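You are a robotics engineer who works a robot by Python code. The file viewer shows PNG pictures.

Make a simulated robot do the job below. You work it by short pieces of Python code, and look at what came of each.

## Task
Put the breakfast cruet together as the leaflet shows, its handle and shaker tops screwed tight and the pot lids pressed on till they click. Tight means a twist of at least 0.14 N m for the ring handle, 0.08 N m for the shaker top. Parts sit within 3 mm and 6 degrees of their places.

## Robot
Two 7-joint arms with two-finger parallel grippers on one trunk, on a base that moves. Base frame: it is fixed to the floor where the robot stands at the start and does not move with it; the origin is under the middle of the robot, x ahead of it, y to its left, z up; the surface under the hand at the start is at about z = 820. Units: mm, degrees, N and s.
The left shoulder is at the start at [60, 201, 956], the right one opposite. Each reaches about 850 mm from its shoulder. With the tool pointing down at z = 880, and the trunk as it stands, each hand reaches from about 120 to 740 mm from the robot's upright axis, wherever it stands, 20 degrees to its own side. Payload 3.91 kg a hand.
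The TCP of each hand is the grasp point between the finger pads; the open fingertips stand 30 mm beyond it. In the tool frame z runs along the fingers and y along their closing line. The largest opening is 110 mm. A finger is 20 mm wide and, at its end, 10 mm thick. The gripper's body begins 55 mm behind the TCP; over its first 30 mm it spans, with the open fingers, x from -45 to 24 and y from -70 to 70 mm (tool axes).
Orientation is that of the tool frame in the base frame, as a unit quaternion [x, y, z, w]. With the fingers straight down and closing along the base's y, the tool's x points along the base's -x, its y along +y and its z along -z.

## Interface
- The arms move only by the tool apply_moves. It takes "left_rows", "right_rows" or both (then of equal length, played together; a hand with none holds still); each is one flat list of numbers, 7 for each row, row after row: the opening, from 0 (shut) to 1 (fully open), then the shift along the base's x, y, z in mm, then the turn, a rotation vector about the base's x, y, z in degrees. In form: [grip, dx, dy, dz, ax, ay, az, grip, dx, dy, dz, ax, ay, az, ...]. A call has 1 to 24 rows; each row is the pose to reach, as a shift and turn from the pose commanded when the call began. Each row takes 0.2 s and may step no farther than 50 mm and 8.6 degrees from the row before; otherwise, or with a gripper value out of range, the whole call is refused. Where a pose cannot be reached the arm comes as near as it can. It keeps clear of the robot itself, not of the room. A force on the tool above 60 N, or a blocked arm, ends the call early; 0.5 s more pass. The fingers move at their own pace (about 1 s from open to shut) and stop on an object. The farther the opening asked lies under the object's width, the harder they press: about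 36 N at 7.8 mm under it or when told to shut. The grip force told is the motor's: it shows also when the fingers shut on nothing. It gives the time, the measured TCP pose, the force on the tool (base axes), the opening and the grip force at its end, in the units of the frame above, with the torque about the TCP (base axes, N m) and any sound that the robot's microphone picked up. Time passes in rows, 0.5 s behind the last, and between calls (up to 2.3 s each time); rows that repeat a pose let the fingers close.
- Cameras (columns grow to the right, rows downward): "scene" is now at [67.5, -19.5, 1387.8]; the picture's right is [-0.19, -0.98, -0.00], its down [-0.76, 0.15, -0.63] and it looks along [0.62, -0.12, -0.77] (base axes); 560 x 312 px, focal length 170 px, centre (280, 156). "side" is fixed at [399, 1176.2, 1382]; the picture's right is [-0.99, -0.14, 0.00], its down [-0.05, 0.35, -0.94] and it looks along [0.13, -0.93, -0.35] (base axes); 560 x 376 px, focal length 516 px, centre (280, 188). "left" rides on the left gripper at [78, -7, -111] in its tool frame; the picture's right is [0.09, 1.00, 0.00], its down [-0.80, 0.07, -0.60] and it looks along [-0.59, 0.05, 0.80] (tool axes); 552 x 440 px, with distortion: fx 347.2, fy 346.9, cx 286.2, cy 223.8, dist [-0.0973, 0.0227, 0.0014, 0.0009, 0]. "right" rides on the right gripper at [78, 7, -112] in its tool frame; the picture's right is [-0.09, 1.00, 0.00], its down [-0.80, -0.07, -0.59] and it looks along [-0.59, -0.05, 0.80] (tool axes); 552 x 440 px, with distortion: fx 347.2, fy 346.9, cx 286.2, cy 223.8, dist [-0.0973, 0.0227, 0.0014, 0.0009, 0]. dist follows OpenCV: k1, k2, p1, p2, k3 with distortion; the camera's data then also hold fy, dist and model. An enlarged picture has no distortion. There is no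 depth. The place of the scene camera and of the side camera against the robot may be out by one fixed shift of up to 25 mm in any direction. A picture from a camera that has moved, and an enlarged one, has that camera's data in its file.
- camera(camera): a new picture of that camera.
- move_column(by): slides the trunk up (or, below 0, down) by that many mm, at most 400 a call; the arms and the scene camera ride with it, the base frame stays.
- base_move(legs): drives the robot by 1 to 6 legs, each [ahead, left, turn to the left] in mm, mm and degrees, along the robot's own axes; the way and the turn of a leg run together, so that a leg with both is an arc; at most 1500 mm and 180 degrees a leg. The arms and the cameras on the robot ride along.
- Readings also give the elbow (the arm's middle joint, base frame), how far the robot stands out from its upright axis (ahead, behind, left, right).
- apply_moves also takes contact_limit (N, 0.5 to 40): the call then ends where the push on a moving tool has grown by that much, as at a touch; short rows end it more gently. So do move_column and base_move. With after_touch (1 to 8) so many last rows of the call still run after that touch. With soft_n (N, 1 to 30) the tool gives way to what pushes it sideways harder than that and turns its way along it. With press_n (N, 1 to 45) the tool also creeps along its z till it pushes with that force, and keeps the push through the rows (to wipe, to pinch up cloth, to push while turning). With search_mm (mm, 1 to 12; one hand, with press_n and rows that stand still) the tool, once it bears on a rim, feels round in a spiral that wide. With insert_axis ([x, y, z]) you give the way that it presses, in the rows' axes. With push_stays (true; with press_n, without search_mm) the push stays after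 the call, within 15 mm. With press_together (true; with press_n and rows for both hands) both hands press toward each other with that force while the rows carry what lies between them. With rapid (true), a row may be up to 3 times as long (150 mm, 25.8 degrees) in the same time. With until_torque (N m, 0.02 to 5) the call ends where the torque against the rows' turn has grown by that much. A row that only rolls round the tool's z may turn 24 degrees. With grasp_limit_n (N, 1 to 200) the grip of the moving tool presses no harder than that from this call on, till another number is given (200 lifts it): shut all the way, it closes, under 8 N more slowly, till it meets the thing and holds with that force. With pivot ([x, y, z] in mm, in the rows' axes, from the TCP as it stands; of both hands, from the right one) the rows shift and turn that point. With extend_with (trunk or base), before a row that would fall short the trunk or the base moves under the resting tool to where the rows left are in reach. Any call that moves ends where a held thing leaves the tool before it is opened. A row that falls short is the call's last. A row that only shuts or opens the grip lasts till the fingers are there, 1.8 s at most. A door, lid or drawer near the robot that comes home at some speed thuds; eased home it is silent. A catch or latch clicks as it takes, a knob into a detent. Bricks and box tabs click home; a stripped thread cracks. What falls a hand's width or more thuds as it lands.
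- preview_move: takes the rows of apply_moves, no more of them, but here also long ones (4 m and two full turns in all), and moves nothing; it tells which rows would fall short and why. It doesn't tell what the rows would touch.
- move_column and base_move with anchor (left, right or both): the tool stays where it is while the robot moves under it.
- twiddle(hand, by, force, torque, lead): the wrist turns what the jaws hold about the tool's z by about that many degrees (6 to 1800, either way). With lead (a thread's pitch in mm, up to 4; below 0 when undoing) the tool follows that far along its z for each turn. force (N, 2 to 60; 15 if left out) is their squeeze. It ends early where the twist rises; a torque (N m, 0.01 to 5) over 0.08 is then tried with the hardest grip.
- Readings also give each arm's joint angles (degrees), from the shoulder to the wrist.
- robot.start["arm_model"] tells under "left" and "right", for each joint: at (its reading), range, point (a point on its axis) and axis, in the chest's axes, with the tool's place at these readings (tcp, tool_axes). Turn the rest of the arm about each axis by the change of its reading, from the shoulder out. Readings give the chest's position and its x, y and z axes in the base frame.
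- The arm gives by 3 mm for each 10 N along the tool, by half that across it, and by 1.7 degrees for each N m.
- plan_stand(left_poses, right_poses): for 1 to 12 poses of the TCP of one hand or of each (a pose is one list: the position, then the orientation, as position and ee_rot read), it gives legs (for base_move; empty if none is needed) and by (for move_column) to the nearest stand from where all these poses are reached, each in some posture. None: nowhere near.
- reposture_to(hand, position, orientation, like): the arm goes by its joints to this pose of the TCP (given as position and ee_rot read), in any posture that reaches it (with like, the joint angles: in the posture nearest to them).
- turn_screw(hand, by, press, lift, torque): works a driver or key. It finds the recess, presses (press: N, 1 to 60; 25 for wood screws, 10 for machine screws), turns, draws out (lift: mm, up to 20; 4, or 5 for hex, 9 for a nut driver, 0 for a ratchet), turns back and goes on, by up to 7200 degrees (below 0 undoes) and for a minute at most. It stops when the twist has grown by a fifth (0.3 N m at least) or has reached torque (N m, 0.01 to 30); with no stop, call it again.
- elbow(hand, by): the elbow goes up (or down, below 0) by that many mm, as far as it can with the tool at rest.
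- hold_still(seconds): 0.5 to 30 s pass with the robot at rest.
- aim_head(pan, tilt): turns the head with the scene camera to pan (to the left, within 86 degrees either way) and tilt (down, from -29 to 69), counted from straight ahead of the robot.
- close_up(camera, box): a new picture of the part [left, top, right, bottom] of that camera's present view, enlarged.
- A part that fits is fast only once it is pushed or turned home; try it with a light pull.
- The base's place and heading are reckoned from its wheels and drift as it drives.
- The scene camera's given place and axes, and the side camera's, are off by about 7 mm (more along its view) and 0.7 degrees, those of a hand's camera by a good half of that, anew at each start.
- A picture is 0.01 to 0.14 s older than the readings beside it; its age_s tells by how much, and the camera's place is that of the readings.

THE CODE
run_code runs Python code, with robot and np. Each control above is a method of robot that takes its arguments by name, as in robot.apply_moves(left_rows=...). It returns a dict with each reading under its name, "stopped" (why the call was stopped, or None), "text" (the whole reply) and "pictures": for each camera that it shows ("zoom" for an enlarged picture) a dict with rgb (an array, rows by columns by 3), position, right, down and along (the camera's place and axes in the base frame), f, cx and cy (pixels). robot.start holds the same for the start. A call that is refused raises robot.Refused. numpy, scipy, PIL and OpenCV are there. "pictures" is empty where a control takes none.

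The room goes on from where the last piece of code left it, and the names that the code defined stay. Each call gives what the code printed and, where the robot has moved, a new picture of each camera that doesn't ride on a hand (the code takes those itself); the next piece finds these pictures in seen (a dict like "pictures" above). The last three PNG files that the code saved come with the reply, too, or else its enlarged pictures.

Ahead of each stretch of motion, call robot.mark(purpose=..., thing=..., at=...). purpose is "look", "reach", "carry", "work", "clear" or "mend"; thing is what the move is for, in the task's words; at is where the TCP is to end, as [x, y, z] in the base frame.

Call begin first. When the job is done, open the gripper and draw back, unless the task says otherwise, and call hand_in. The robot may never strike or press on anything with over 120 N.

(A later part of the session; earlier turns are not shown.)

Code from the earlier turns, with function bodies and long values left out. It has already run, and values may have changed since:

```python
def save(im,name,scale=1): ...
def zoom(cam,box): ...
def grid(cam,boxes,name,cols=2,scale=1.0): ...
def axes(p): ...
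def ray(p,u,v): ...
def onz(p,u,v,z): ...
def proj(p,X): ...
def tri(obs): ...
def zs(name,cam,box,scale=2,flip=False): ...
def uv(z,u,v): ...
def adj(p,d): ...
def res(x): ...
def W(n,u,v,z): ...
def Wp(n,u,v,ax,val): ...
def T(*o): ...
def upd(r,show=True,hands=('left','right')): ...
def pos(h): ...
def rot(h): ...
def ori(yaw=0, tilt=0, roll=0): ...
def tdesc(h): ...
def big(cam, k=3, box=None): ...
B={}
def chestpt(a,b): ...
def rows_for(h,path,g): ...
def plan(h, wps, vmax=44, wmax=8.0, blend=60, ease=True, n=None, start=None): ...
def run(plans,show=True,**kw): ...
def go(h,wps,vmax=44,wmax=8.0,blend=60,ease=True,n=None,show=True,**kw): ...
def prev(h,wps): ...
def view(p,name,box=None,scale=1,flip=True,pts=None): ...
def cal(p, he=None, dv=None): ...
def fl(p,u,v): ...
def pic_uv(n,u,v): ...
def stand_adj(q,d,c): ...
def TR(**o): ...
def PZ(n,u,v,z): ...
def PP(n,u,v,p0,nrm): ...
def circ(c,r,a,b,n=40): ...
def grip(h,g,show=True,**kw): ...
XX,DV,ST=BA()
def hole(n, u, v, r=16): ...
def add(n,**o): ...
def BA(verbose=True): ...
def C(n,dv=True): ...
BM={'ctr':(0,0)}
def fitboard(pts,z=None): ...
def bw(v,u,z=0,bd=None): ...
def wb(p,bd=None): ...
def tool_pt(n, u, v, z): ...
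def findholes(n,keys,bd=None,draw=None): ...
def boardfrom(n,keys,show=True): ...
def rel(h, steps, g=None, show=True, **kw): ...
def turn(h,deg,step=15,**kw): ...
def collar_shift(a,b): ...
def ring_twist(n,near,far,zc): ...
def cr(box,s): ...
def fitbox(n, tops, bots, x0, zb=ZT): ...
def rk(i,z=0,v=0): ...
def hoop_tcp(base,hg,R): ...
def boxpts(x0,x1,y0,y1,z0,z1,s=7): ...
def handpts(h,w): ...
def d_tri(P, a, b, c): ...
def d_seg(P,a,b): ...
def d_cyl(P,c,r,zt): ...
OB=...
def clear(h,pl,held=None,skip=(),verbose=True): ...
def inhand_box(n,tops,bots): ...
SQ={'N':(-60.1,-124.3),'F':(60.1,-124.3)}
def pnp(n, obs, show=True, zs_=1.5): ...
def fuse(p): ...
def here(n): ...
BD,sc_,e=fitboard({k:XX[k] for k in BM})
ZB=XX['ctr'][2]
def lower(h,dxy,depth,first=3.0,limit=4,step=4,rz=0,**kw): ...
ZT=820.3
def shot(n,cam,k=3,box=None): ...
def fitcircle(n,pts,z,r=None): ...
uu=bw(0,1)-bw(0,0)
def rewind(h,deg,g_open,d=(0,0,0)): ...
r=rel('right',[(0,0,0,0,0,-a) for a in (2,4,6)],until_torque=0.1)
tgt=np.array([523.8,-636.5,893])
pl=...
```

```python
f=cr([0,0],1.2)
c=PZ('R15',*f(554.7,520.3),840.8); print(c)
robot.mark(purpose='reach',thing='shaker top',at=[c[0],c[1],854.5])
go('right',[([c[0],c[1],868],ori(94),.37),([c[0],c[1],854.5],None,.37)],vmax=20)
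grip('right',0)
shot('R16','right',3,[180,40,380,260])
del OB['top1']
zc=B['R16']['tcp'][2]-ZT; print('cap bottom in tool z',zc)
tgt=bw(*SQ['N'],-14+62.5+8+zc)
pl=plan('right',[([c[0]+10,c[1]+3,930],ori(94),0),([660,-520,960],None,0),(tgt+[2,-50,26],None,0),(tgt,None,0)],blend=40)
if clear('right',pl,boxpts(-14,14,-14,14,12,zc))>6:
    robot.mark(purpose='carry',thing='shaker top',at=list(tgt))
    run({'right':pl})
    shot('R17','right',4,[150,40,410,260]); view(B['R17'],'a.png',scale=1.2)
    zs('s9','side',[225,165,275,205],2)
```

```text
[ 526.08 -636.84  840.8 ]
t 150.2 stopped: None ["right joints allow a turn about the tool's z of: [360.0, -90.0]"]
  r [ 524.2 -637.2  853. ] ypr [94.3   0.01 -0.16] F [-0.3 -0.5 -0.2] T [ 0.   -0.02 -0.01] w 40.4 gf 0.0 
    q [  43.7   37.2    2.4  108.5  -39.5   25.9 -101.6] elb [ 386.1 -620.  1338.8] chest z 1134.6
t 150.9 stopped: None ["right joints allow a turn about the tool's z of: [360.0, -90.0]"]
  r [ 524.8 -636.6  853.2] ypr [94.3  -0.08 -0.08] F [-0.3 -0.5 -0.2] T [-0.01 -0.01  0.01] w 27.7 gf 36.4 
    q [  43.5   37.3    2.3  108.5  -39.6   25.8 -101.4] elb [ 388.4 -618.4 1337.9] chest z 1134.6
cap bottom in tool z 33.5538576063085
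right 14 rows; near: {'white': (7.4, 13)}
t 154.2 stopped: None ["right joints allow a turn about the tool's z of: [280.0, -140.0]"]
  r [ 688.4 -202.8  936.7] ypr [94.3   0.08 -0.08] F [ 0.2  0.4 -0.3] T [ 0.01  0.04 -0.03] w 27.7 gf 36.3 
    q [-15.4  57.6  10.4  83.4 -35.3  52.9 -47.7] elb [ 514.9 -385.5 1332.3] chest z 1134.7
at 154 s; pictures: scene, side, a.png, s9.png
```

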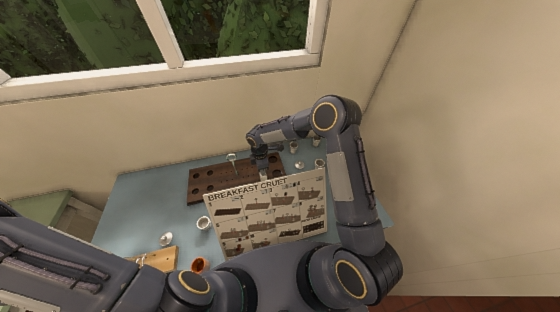

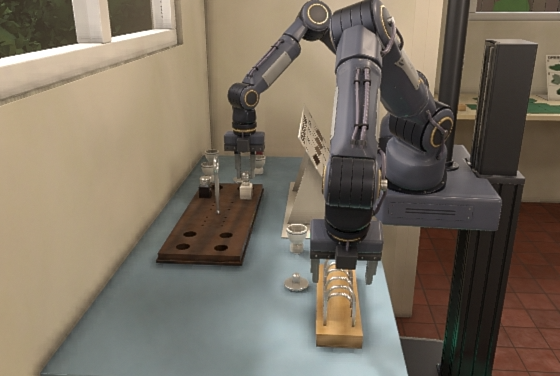

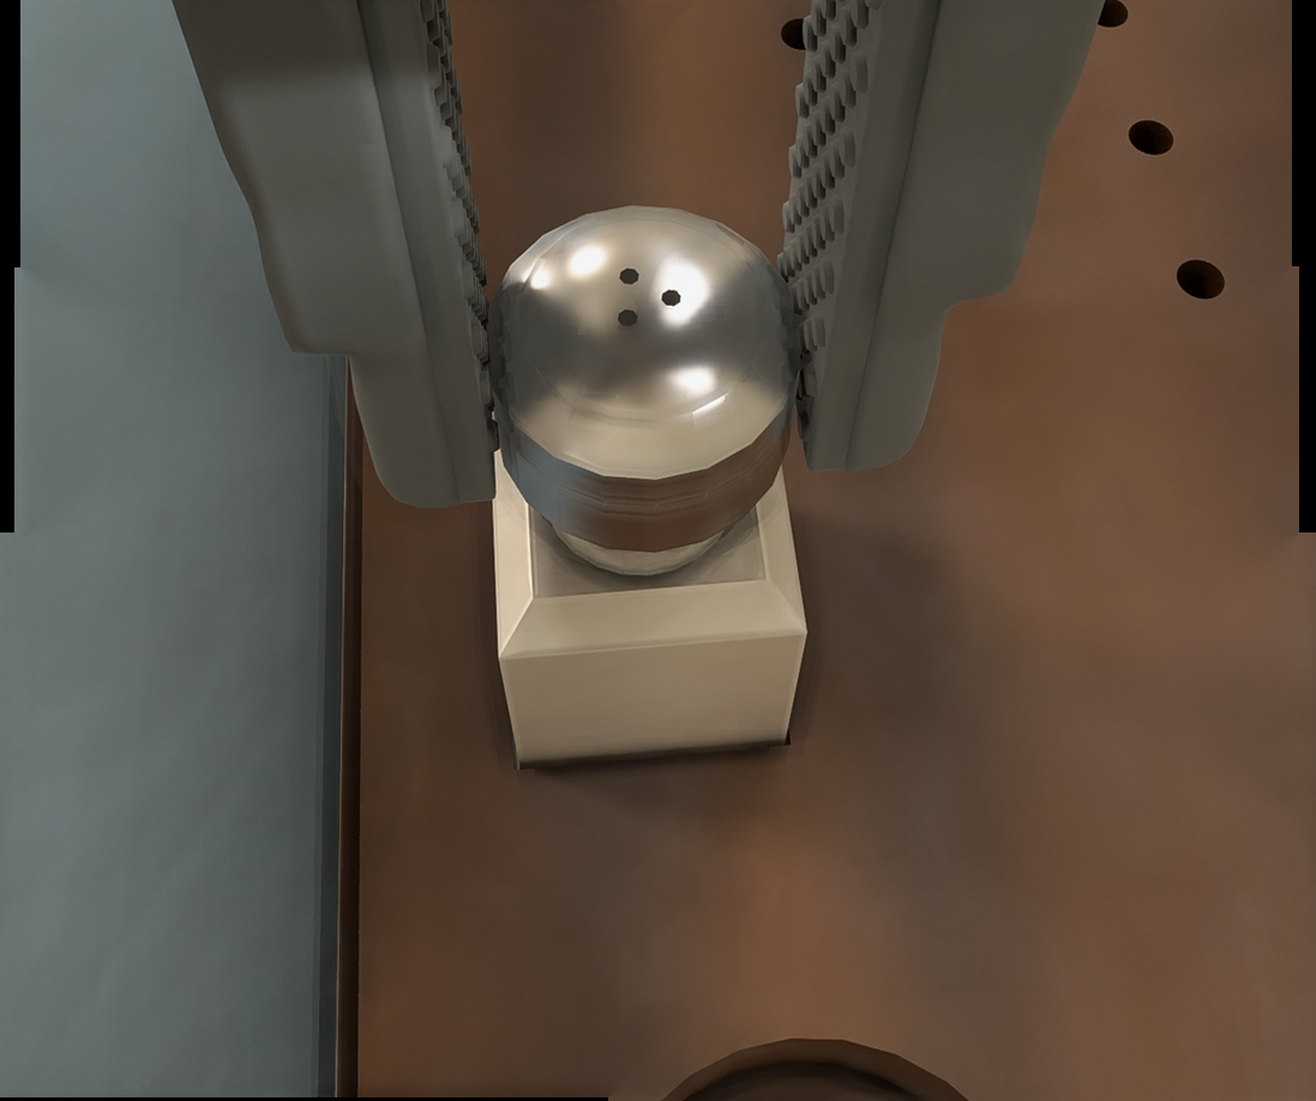

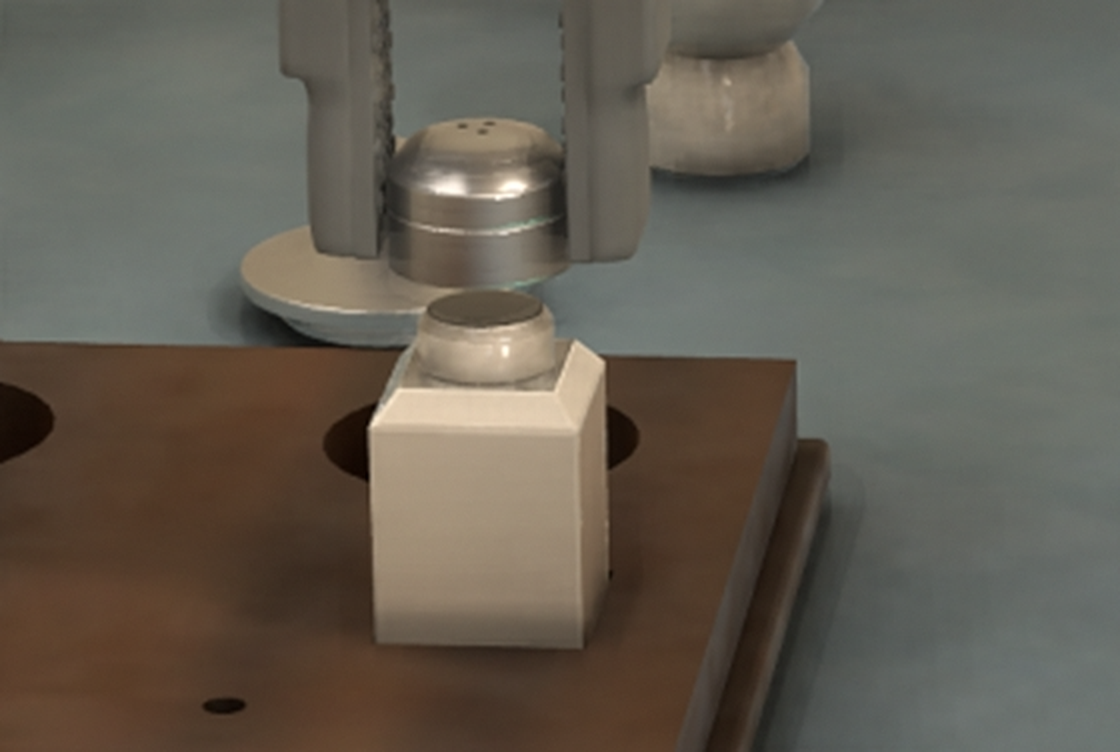

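```python
f=cr([0,0],1.2)
obsb=[(BM['F-2'],f(1151,137)),(BM['F-3'],f(1201,279)),((-76.6,-140.8),f(517,769)),((-43.6,-140.8),f(791,744))]
x=pnp('R17',obsb,zs_=.7)
a=PZ('R17',*f(499,657),ZB+x[3]+35.7); b=PZ('R17',*f(806,631),ZB+x[3]+35.7); print(np.linalg.norm(a-b))
neck=(a+b)/2+15.9*uu; print('neck',neck,wb(neck,x[:3]))
cap=tool_pt('R17',*f(642.3,297),11.9); print(cap)
p_,R_=here('R17'); d=neck-p_-R_.apply(cap); print(d)
print('side',Wp('s9',478,255,1,neck[1]-d[1])-Wp('s9',486,308,1,neck[1]))
```

```text
R17 board [739.35 -74.67   3.96  -0.62] max res 0.9
31.800955375876047
neck [ 687.8  -203.11  881.97] [ -60.3  -124.57]
[ 0.32  0.03 11.9 ]
[ -0.44   0.83 -42.89]
side [ 1.2  -0.83  8.26]
at 154 s; pictures: none, as the robot has not moved
```

```python
dx,dy=-.7,.8
r=rel('right',[(dx,dy,-3),(dx,dy,-6.5),(dx,dy,-9.5),(dx,dy,-12)])
robot.mark(purpose='work',thing='shaker top',at=[687.8,-202.5,920])
r=turn('right',250,12.5,press_n=3,until_torque=0.09)
zs('s9','side',[225,165,275,205],2)
```

```text
t 155.8 stopped: None ["right joints allow a turn about the tool's z of: [280.0, -140.0]"]
  r [ 687.  -201.4  925.3] ypr [94.3   0.08 -0.08] F [ 0.1 -0.2 -1.6] T [-0.03 -0.05 -0.04] w 27.7 gf 36.3 
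    q [-15.5  59.    9.9  83.5 -35.8  51.5 -47. ] elb [ 517.8 -383.6 1325.6] chest z 1134.6
t 160.3 stopped: None ["right joints allow a turn about the tool's z of: [30.0, -360.0]"]
  r [ 688.7 -202.3  922.9] ypr [-156.35   -0.11   -0.02] F [ 0.3 -0.3  1.6] T [-0.02 -0.09 -0.01] w 27.7 gf 35.9 
    q [-49.4  69.7 -46.3  83.3  32.8  50.6 157.5] elb [ 444.8 -209.3 1328.2] chest z 1134.7
at 160 s; pictures: scene, side, s9.png
```

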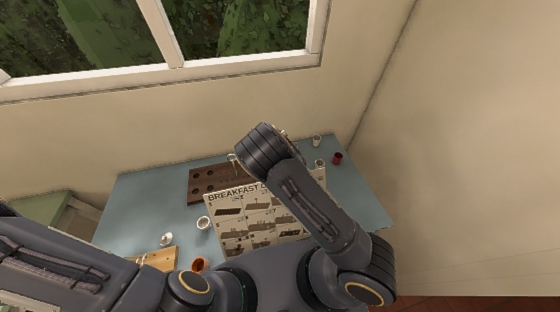

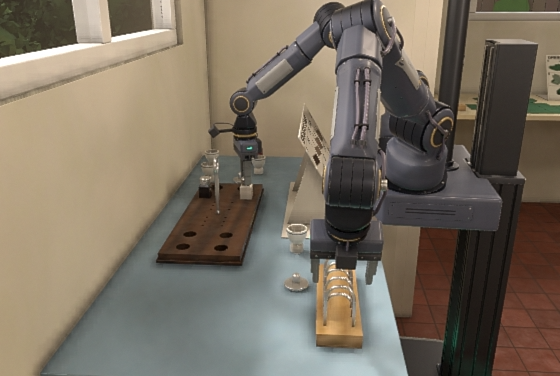

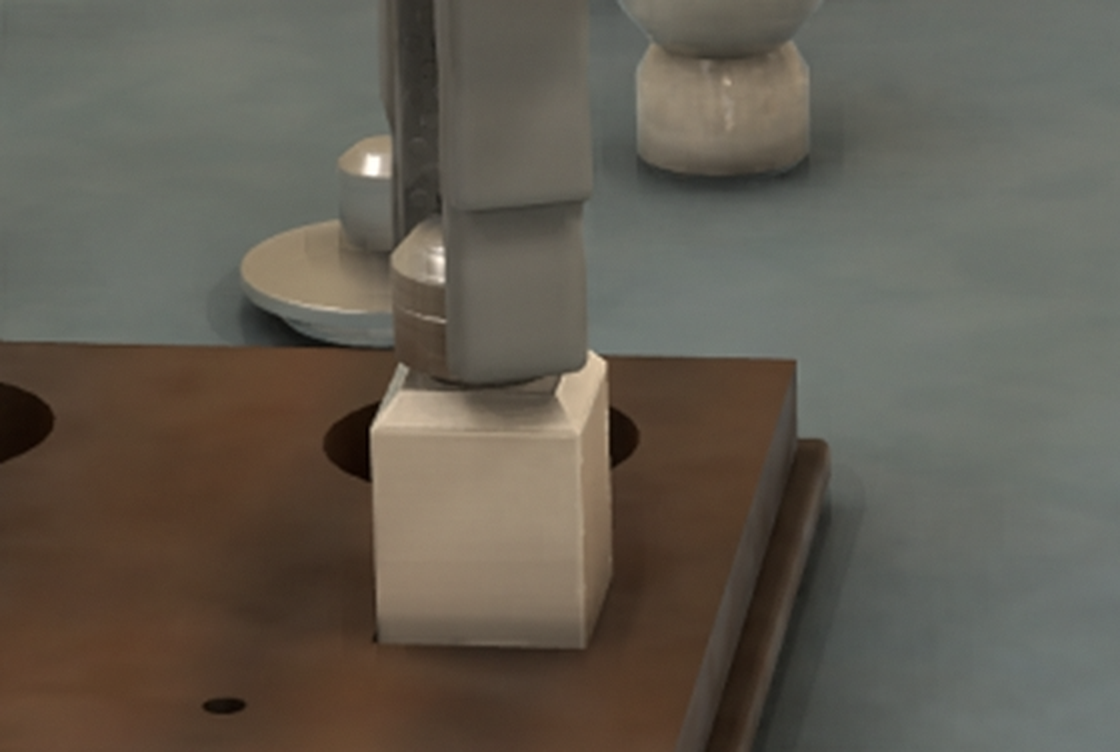

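```python
rewind('right',285,.36,(0,0,1.2))
grip('right',0,show=False)
r=turn('right',270,15,press_n=3,until_torque=0.09)
if not r['stopped']:
    rewind('right',238,.36,(0,0,1.8))
    grip('right',0,show=False)
    ang=list(np.arange(15,166,15))+[174,181,186,191,195,199,203,207,211,215,219,223,227]
    r=rel('right',[(0,0,0,0,0,-a) for a in ang],press_n=3,until_torque=0.15)
zs('s9','side',[225,165,275,205],2)
```

```text
t 163.8 stopped: None ["right joints allow a turn about the tool's z of: [310.0, -100.0]"]
  r [ 684.8 -202.2  923.2] ypr [129.33   0.15   0.05] F [-0.8  0.3  0.3] T [ 0.02  0.   -0.01] w 39.8 gf 0.0 
    q [-11.2  59.9  16.5  83.7 -42.6  53.9 -78.1] elb [ 524.7 -400.3 1312.4] chest z 1134.7
t 168.6 stopped: None ["right joints allow a turn about the tool's z of: [40.0, -360.0]"]
  r [ 686.4 -202.1  921.9] ypr [-141.35    0.07    0.15] F [1.9 0.  4.5] T [-0.08 -0.14  0.03] w 27.6 gf 36.1 
    q [-48.3  68.7 -43.8  83.5  29.7  49.1 144.6] elb [ 447.4 -213.9 1330.1] chest z 1134.7
t 172.1 stopped: None ["right joints allow a turn about the tool's z of: [280.0, -140.0]"]
  r [ 685.5 -202.9  924. ] ypr [97.22 -0.1   0.24] F [ 0.7 -0.5  0.3] T [0.   0.03 0.02] w 39.5 gf 0.0 
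    q [-15.5  59.1   9.7  83.5 -35.5  51.4 -50.3] elb [ 521.3 -382.1 1323.2] chest z 1134.7
t 178.3 stopped: stopped in row 19 (right hand): the torque grew by the amount asked; the commanded pose is now the measured one ["right joints allow a turn about the tool's z of: [80.0, -340.0]", 'stopped in row 19 (right hand): the torque grew by the amount asked; the commanded pose is now the measured one']
  r [ 686.9 -203.2  921.2] ypr [-105.28   -0.19    0.43] F [1.  0.1 0. ] T [ 0.01 -0.03  0.01] w 27.7 gf 35.9 
    q [-44.4  65.5 -36.5  83.8  19.8  46.4 115.1] elb [ 458.2 -240.8 1336.6] chest z 1134.6
at 178 s; pictures: scene, side, s9.png
```

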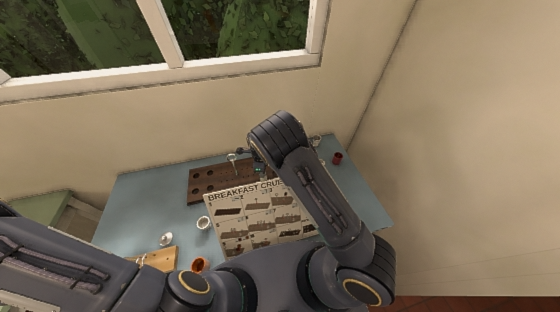

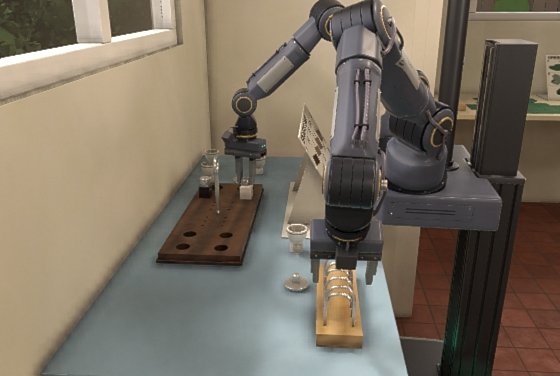

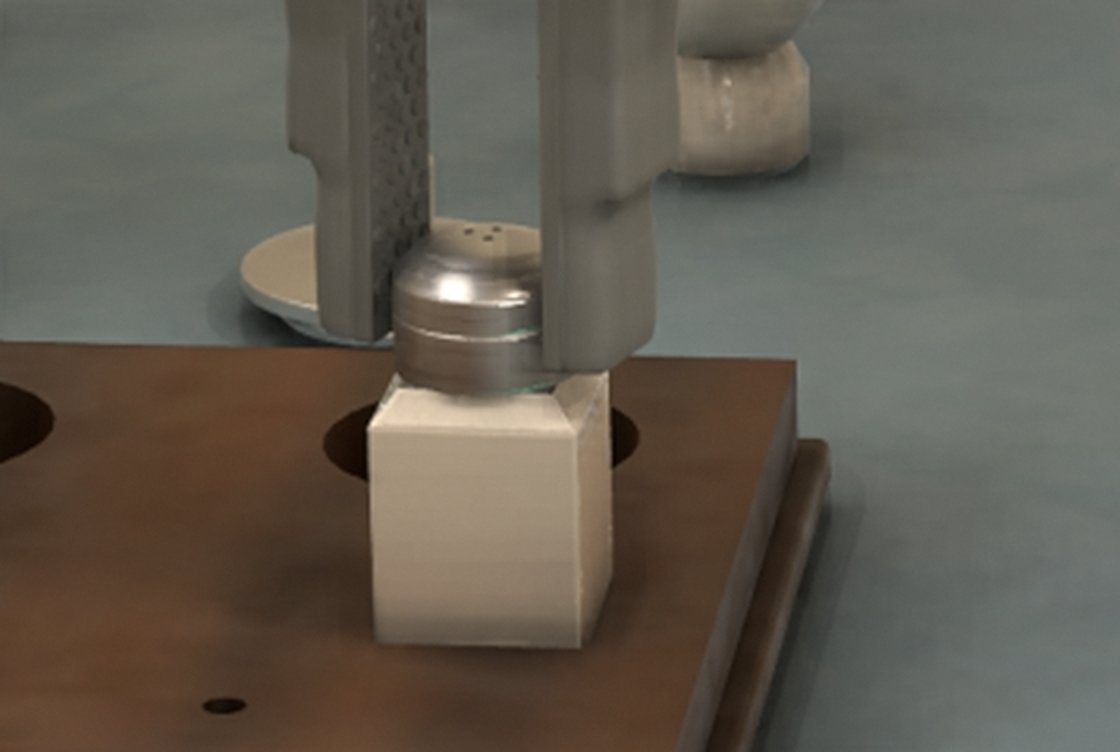

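```python
OB['white']=(tuple(bw(*SQ['N'])[:2]),17,908)
RK=np.array([*XX['rackhole'][:2],np.degrees(np.arctan2(*(np.array([-1,1])*(XX['rackFL']+XX['rackNL']-XX['rackFR']-XX['rackNR'])[:2])))]); print(RK)
def hoop_model(base,hh,yaw,r=0,leg=0,n=13):
    vv=np.array([np.cos(np.radians(yaw)),np.sin(np.radians(yaw)),0]); R_=25+r
    P=[base+[0,0,hh-28]-R_*np.cos(a)*vv+[0,0,R_*np.sin(a)] for a in np.linspace(0,np.pi,n)]
    return np.array(P+[base+s*R_*vv+[0,0,z] for s in(-1,1) for z in np.arange(-leg,hh-28,8)])
shot('L12','left',3,[150,20,400,300])
HH=(66,50,82,66,50,82)
view(C('L12'),'a.png',scale=1.5,pts=np.vstack([hoop_model(rk(i),HH[i],RK[2]) for i in(2,3,4,5)]))
```

```text
[411.36 194.13   3.8 ]
at 178 s; pictures: a.png
```

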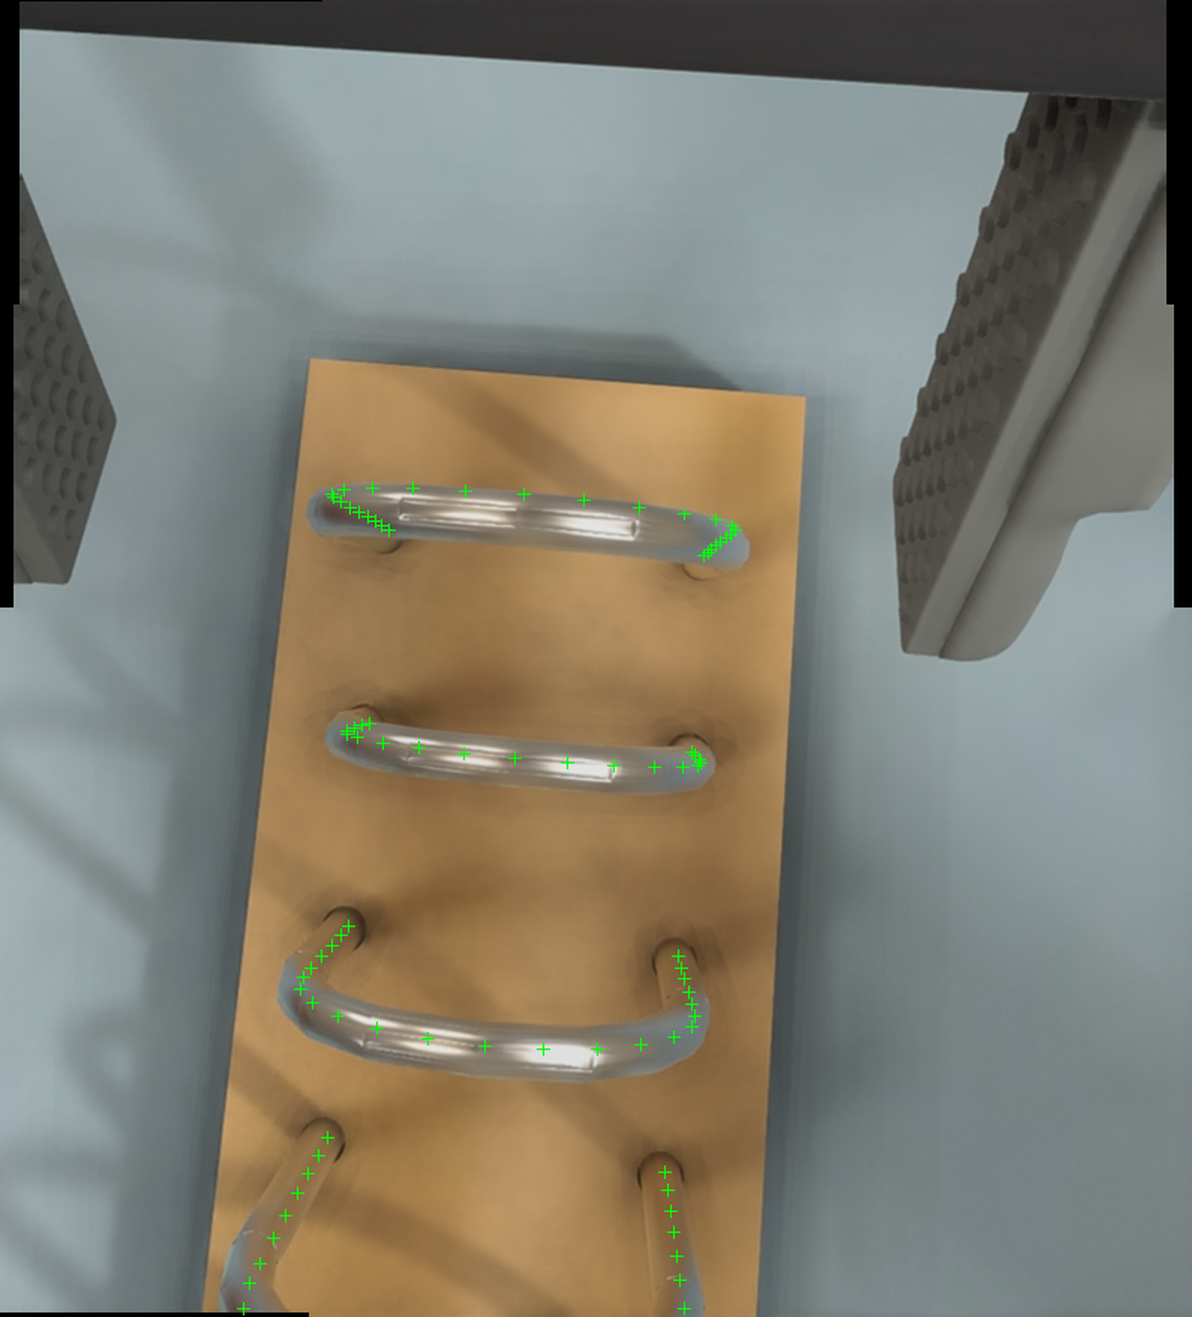

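```python
HOOPS={f'r{i}':(rk(i),HH[i]) for i in range(6)}
robot.mark(purpose='clear',thing='shaker top',at=[687,-203,970])
grip('right',.42,show=False)
Rc=ori(10,-22); pc=np.array([706.2,-502,870+62])-Rc.apply([0,0,18])
pR=plan('right',[([687,-203,972],None,.42),([720,-400,1010],ori(-20,-8),.6),(pc+[5,10,35],ori(5,-20),.68),(pc,Rc,.68)],blend=30)
Rl=ori(RK[2]+90,25); pg=hoop_tcp(rk(5)-1.0*uu,46,Rl)
pL=plan('left',[(pg,Rl,.64)],vmax=14)
a=clear('right',pR,skip=('white',)); b=clear('left',pL,skip=('r5',))
if min(a,b)>6:
    robot.mark(purpose='reach',thing='tall hoop',at=list(pg))
    run({'left':pL,'right':pR})
    grip('left',0)
    shot('L13','left',4,[170,60,390,270]); view(C('L13'),'a.png',scale=1.3)
    shot('R18','right',3); view(B['R18'],'b.png')
```

```text
right 17 rows; near: {'leaflet': (31.3, 14), 'ring': (37.7, 0), 'cup4': (38.9, 16)}
left 5 rows; near: {'r3': (43.9, 4), 'r4': (18.8, 4)}
t 183.1 stopped: None ["left joints allow a turn about the tool's z of: [230.0, -190.0]", "right joints allow a turn about the tool's z of: [260.0, -200.0]"]
  l [398.4 398.8 912.1] ypr [93.89 25.1  -0.05] F [-0.2 -0.2  0. ] T [-0.02  0.01  0.02] w 71.0 gf 0.0 
    q [ 48.4  42.9 -39.2  79.   29.6  72.8   2.5] elb [ 391.   253.2 1307.3] chest z 1135.2
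  r [ 696.8 -504.5  948. ] ypr [ 10.14 -22.     0.13] F [-0.3 -0.5  0.3] T [ 0.01  0.02 -0.01] w 77.5 gf 0.0 
    q [ 11.5  34.4  -6.8 104.  -14.5  17.  -17.3] elb [ 425.1 -524.1 1383.6] chest z 1135.2
t 184.4 stopped: None ["left joints allow a turn about the tool's z of: [230.0, -190.0]"]
  l [398.4 398.5 912.4] ypr [94.04 25.16  0.24] F [-0.4  0.3 -0.4] T [0.02 0.02 0.  ] w 54.7 gf 35.9 
    q [ 48.3  42.9 -39.3  79.   29.4  72.9   2.7] elb [ 391.   253.2 1307.3] chest z 1135.2
at 184 s; pictures: scene, side, a.png, b.png
```

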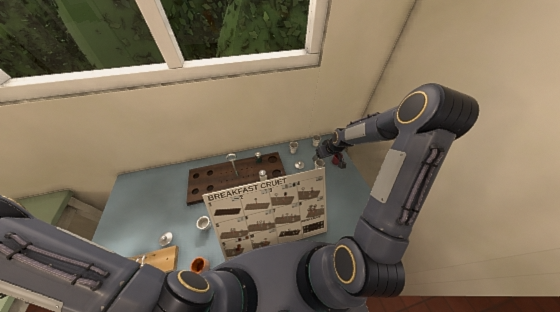

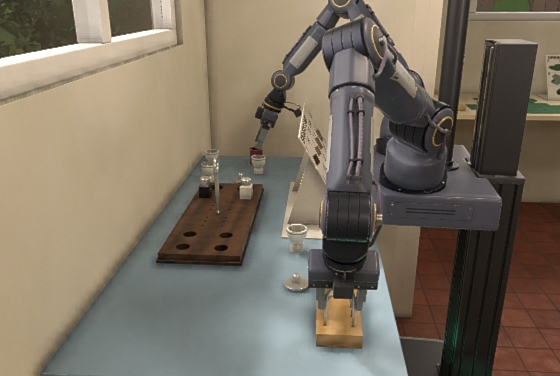

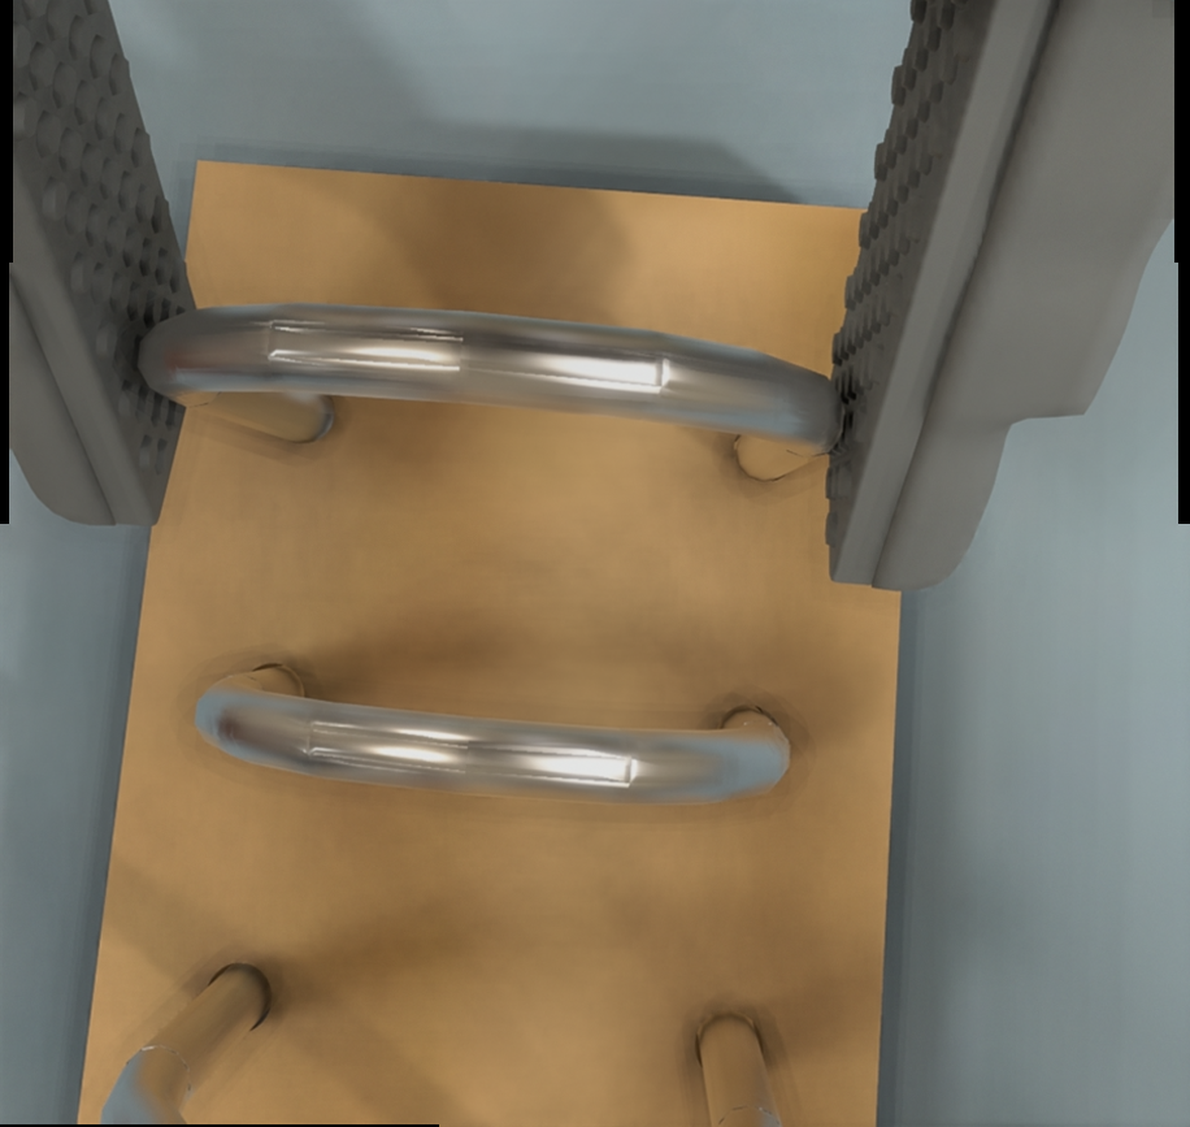

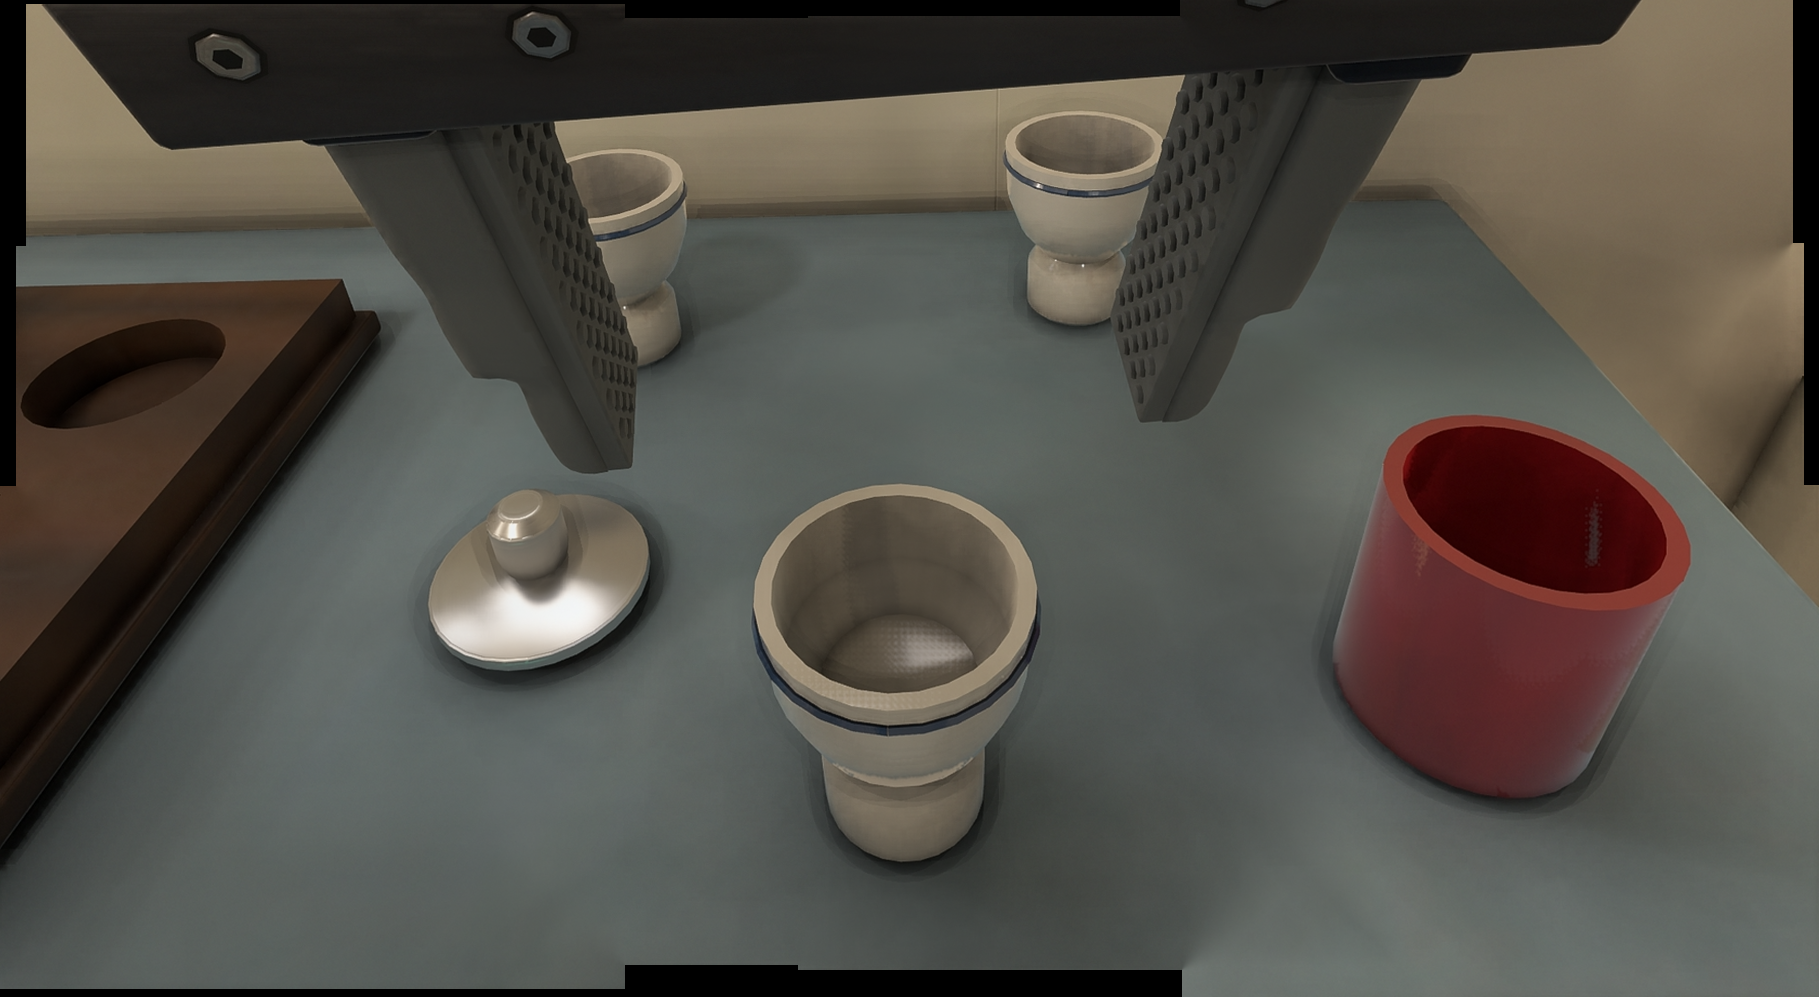

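```python
f=cr([0,0],1.3)
def feet_in_tool(n,a,b,z=None):
    p_,R_=here(n); z=ZB+.1 if z is None else z
    A,B_=onz(C(n,False),*fl(B[n],*a),z),onz(C(n,False),*fl(B[n],*b),z); d=B_-A
    print('feet',A,B_,'span %.2f yaw %.2f'%(np.linalg.norm(d),np.degrees(np.arctan2(d[1],d[0]))))
    return R_.inv().apply(A-p_),R_.inv().apply(B_-p_)
FT=feet_in_tool('L13',f(305,414),f(764,452)); print(FT)
feet_in_tool('L13',f(240,995),f(729,1043))
def hoop_carry(u,tilt,FT,hover,name,via):
    R=ori(BD[2]+90,tilt); tgt=bw(0,u,hover)-R.apply((FT[0]+FT[1])/2); p=pos('left')
    lift=[(p+[0,0,z],rot('left')) for z in(3,9,17,27)]
    pl=plan('left',[(p+[0,0,75],None,0)]+via(tgt)+[(tgt,R,0)],blend=30,start=lift[-1])
    pl=(lift+pl[0],[0]*(len(lift)+len(pl[0])))
    return pl,tgt
def held_hoop(FT,hh,R):
    c=(FT[0]+FT[1])/2; return c+R.inv().apply(hoop_model(np.zeros(3),hh,BD[2],0,16))
pl,tgt=hoop_carry(28,25,FT,23,'tall hoop',lambda t:[([560,260,1000],None,0),(t+[-8,70,60],None,0),(t+[0,6,22],None,0)])
del HOOPS['r5']
if clear('left',pl,held_hoop(FT,82,rot('left')))>6:
    robot.mark(purpose='carry',thing='tall hoop',at=list(tgt))
    run({'left':pl})
    shot('L14','left',4,[150,20,410,280]); view(C('L14'),'a.png',scale=1.2)
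    zs('s9','side',[185,185,245,232],2)
```

```text
feet [374.08 388.61 846.99] [423.72 391.8  846.99] span 49.75 yaw 3.67
(array([-21.23,  24.84,  62.45]), array([-20.95, -24.9 ,  62.46]))
feet [377.93 329.03 846.99] [427.84 332.37 846.99] span 50.03 yaw 3.82
left 20 rows; near: {'stem': (22.7, 19), 'ring': (13.7, 19), 'r2': (27.2, 7), 'r3': (11.7, 6), 'r4': (13.8, 0)}
t 189.6 stopped: None ["left joints allow a turn about the tool's z of: [300.0, -120.0]"]
  l [736.4 -37.9 933.9] ypr [93.96 25.01 -0.12] F [-0.9 -1.2  0.5] T [-0.12  0.05  0.03] w 54.7 gf 35.9 
    q [-12.5  54.7 -28.8  81.9  37.1  51.8  64.1] elb [ 507.8   17.3 1339.4] chest z 1136.6
at 190 s; pictures: scene, side, a.png, s9.png
```

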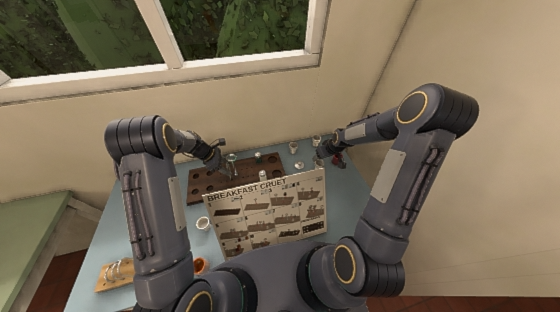

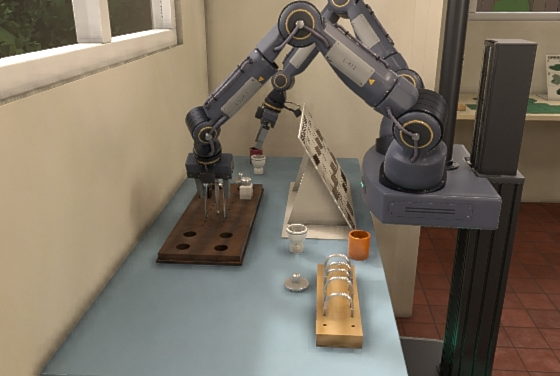

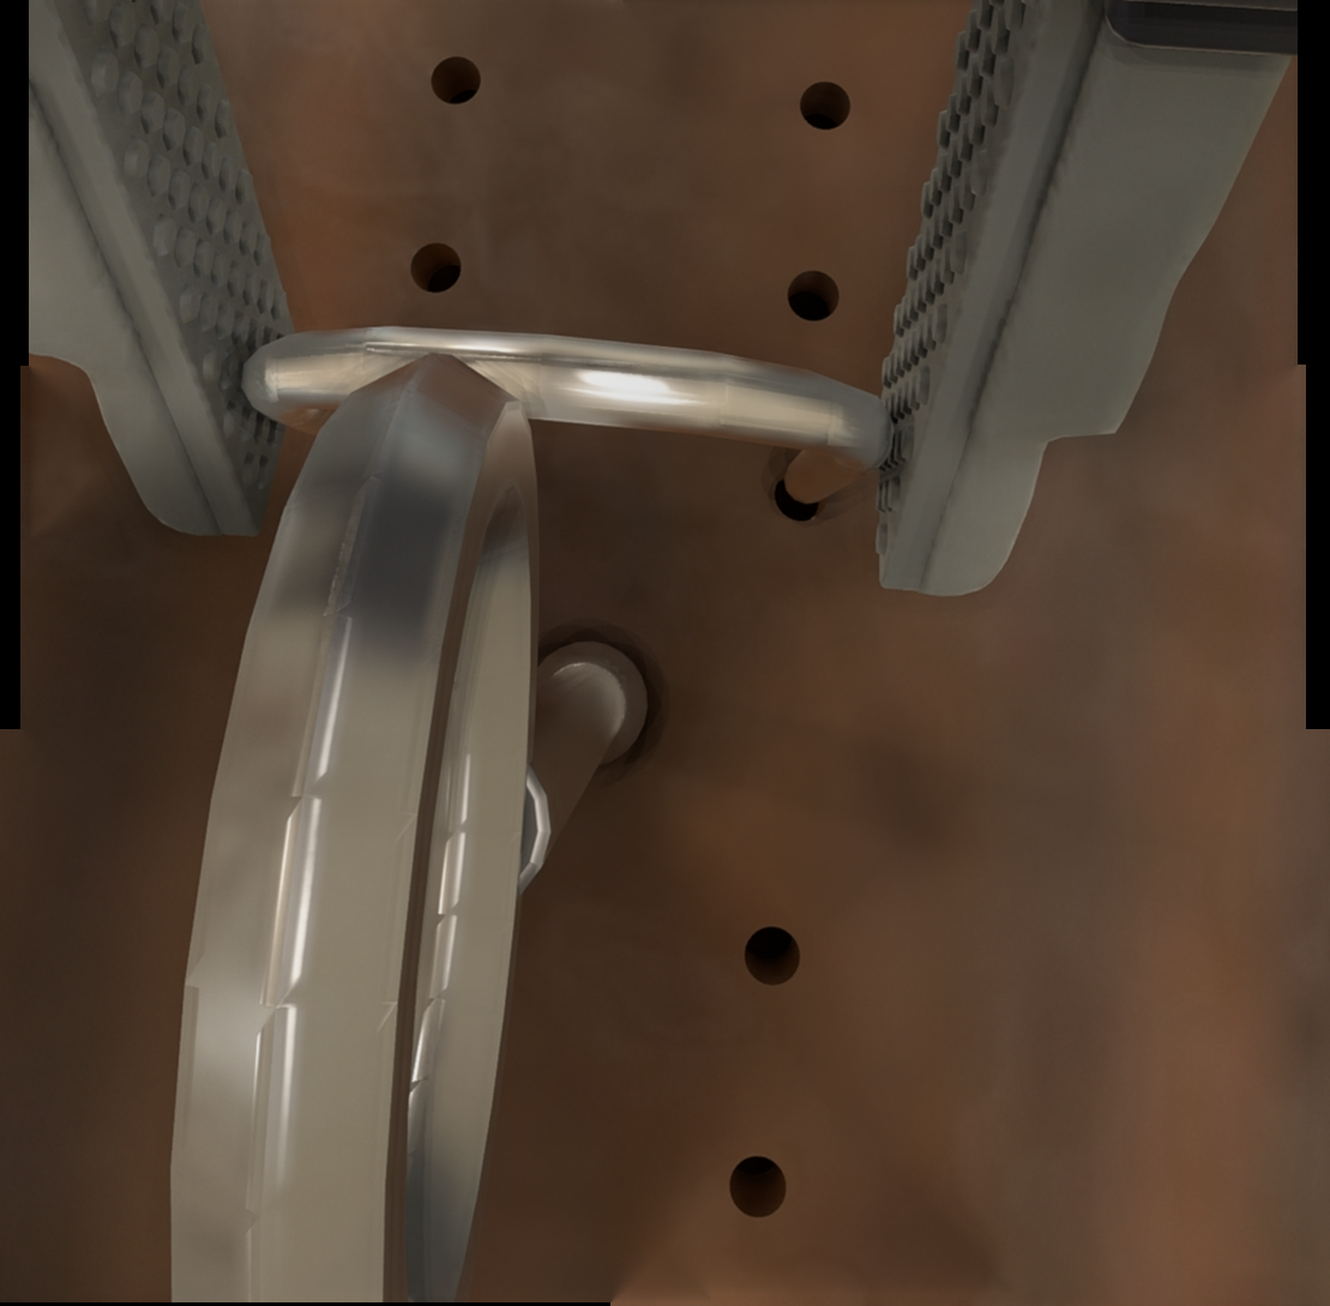

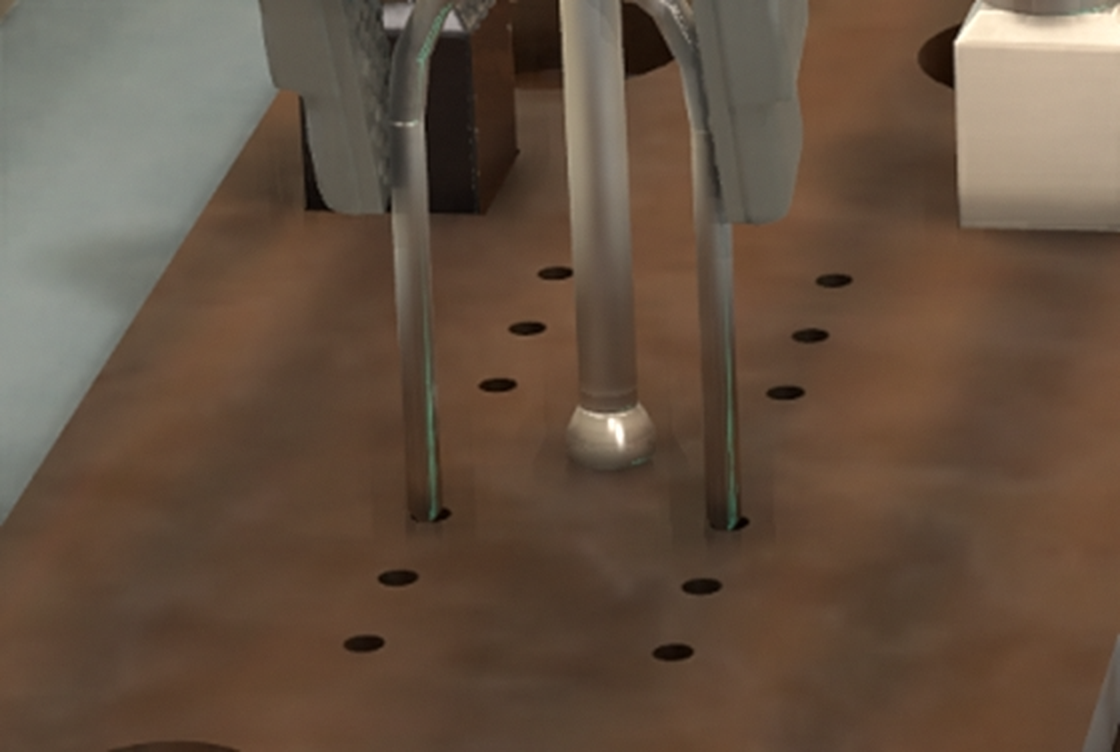

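```python
f=cr([0,0],1.2)
o=findholes('L14',['N+2','N+3','F+2','F+3','F-1','F-2'])
x=pnp('L14',[(BM[k],a) for k,a in o.items()],zs_=.7)
p_,R_=here('L14')
print('feet(model)',[np.r_[wb(p_+R_.apply(a),x[:3]),(p_+R_.apply(a))[2]-ZB-x[3]] for a in FT])
tip=onz(C('L14',False),*fl(B['L14'],*f(805.5,482.5)),ZB+x[3]+.5); print('tip',wb(tip,x[:3]))
f13=cr([0,0],1.3)
print([tool_pt('L13',*f13(*a),-2) for a in[(139,355),(842,410),(460,309)]]); print([tool_pt('L14',*f(*a),-2) for a in[(243,376),(891,428),(540,334)]])
q=C('L14',False); view(q,'a.png',[580,330,760,480],6,pts=np.vstack([circ(bw(25,28,x[3],x[:3]),3.4,[1,0,0],[0,1,0],12)]))
```

```text
L14 board [738.5  -74.89   3.9    0.06] max res 0.2
feet(model) [array([-24.08,  30.01,  20.88]), array([25.66, 29.82, 21.09])]
tip [25.47 29.54]
[array([12.31, 23.18, -2.  ]), array([ 12.42, -24.97,  -2.  ]), array([ 6.56,  1.65, -2.  ])]
[array([12.12, 23.18, -2.  ]), array([ 12.34, -24.95,  -2.  ]), array([ 6.39,  1.57, -2.  ])]
at 190 s; pictures: a.png
```

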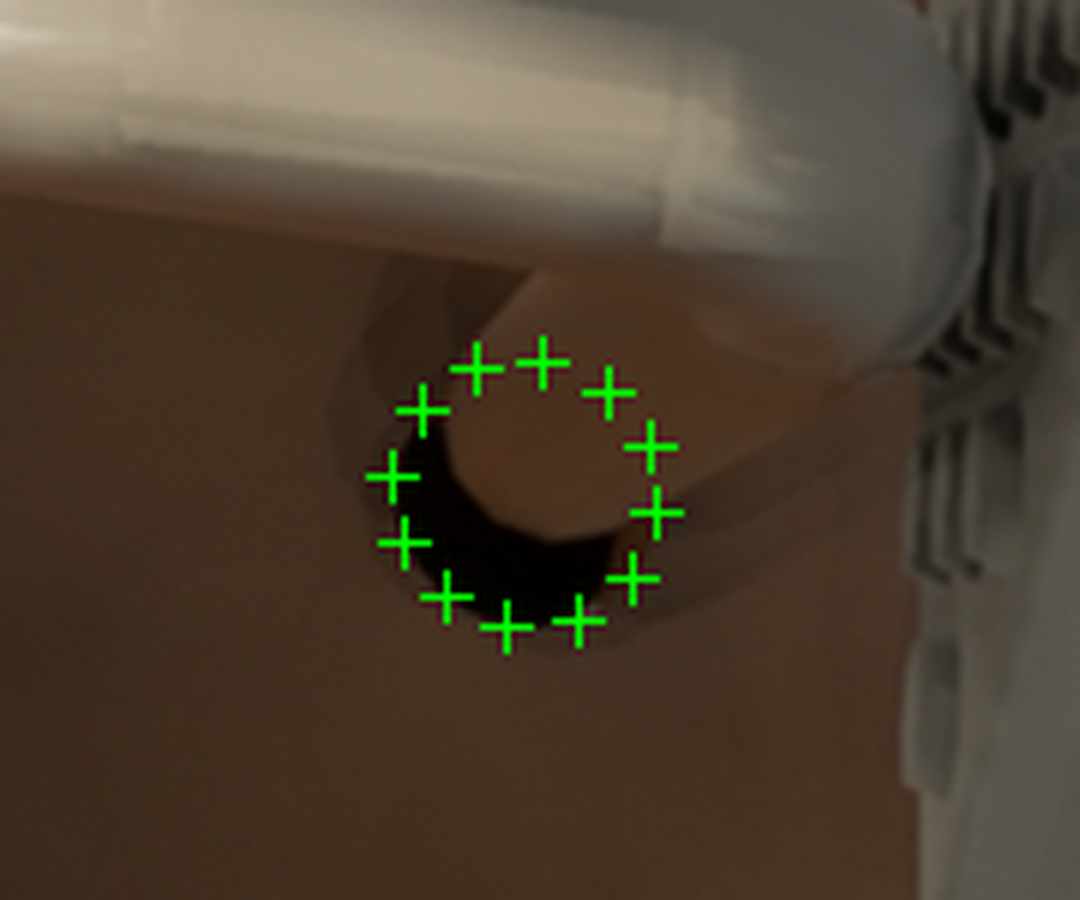

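```python
vv=bw(1,0)-bw(0,0); d=-.7*vv-1.8*uu
st=[(d[0]*.6,d[1]*.6,1.2),(d[0],d[1],1.0),(d[0],d[1],-.5),(d[0],d[1],-3)]+[(d[0],d[1],-z) for z in(6.5,10,13.5,17,20,23)]
r=rel('left',st,contact_limit=5)
shot('L15','left',4,[150,20,410,280]); view(C('L15'),'a.png',scale=.8)
zs('s9','side',[185,185,245,232],2)
```

```text
t 192.0 stopped: stopped in row 10 (left hand): the force on the tool changed by as much as was asked; the commanded pose now lies on the row's line, as far along as the tool got ["left joints allow a turn about the tool's z of: [290.0, -120.0]", "stopped in row 10 (left hand): the force on the tool changed by as much as was asked; the commanded pose now lies on the row's line, as far along as the tool got"]
  l [735.9 -40.2 918.9] ypr [93.67 24.76 -0.27] F [-0.2  0.4  0.5] T [-0.02 -0.03  0.03] w 54.7 gf 35.9 
    q [-11.9  56.2 -28.1  82.1  37.5  50.   63.3] elb [ 512.5   18.7 1332.4] chest z 1136.5
at 192 s; pictures: scene, side, a.png, s9.png
```

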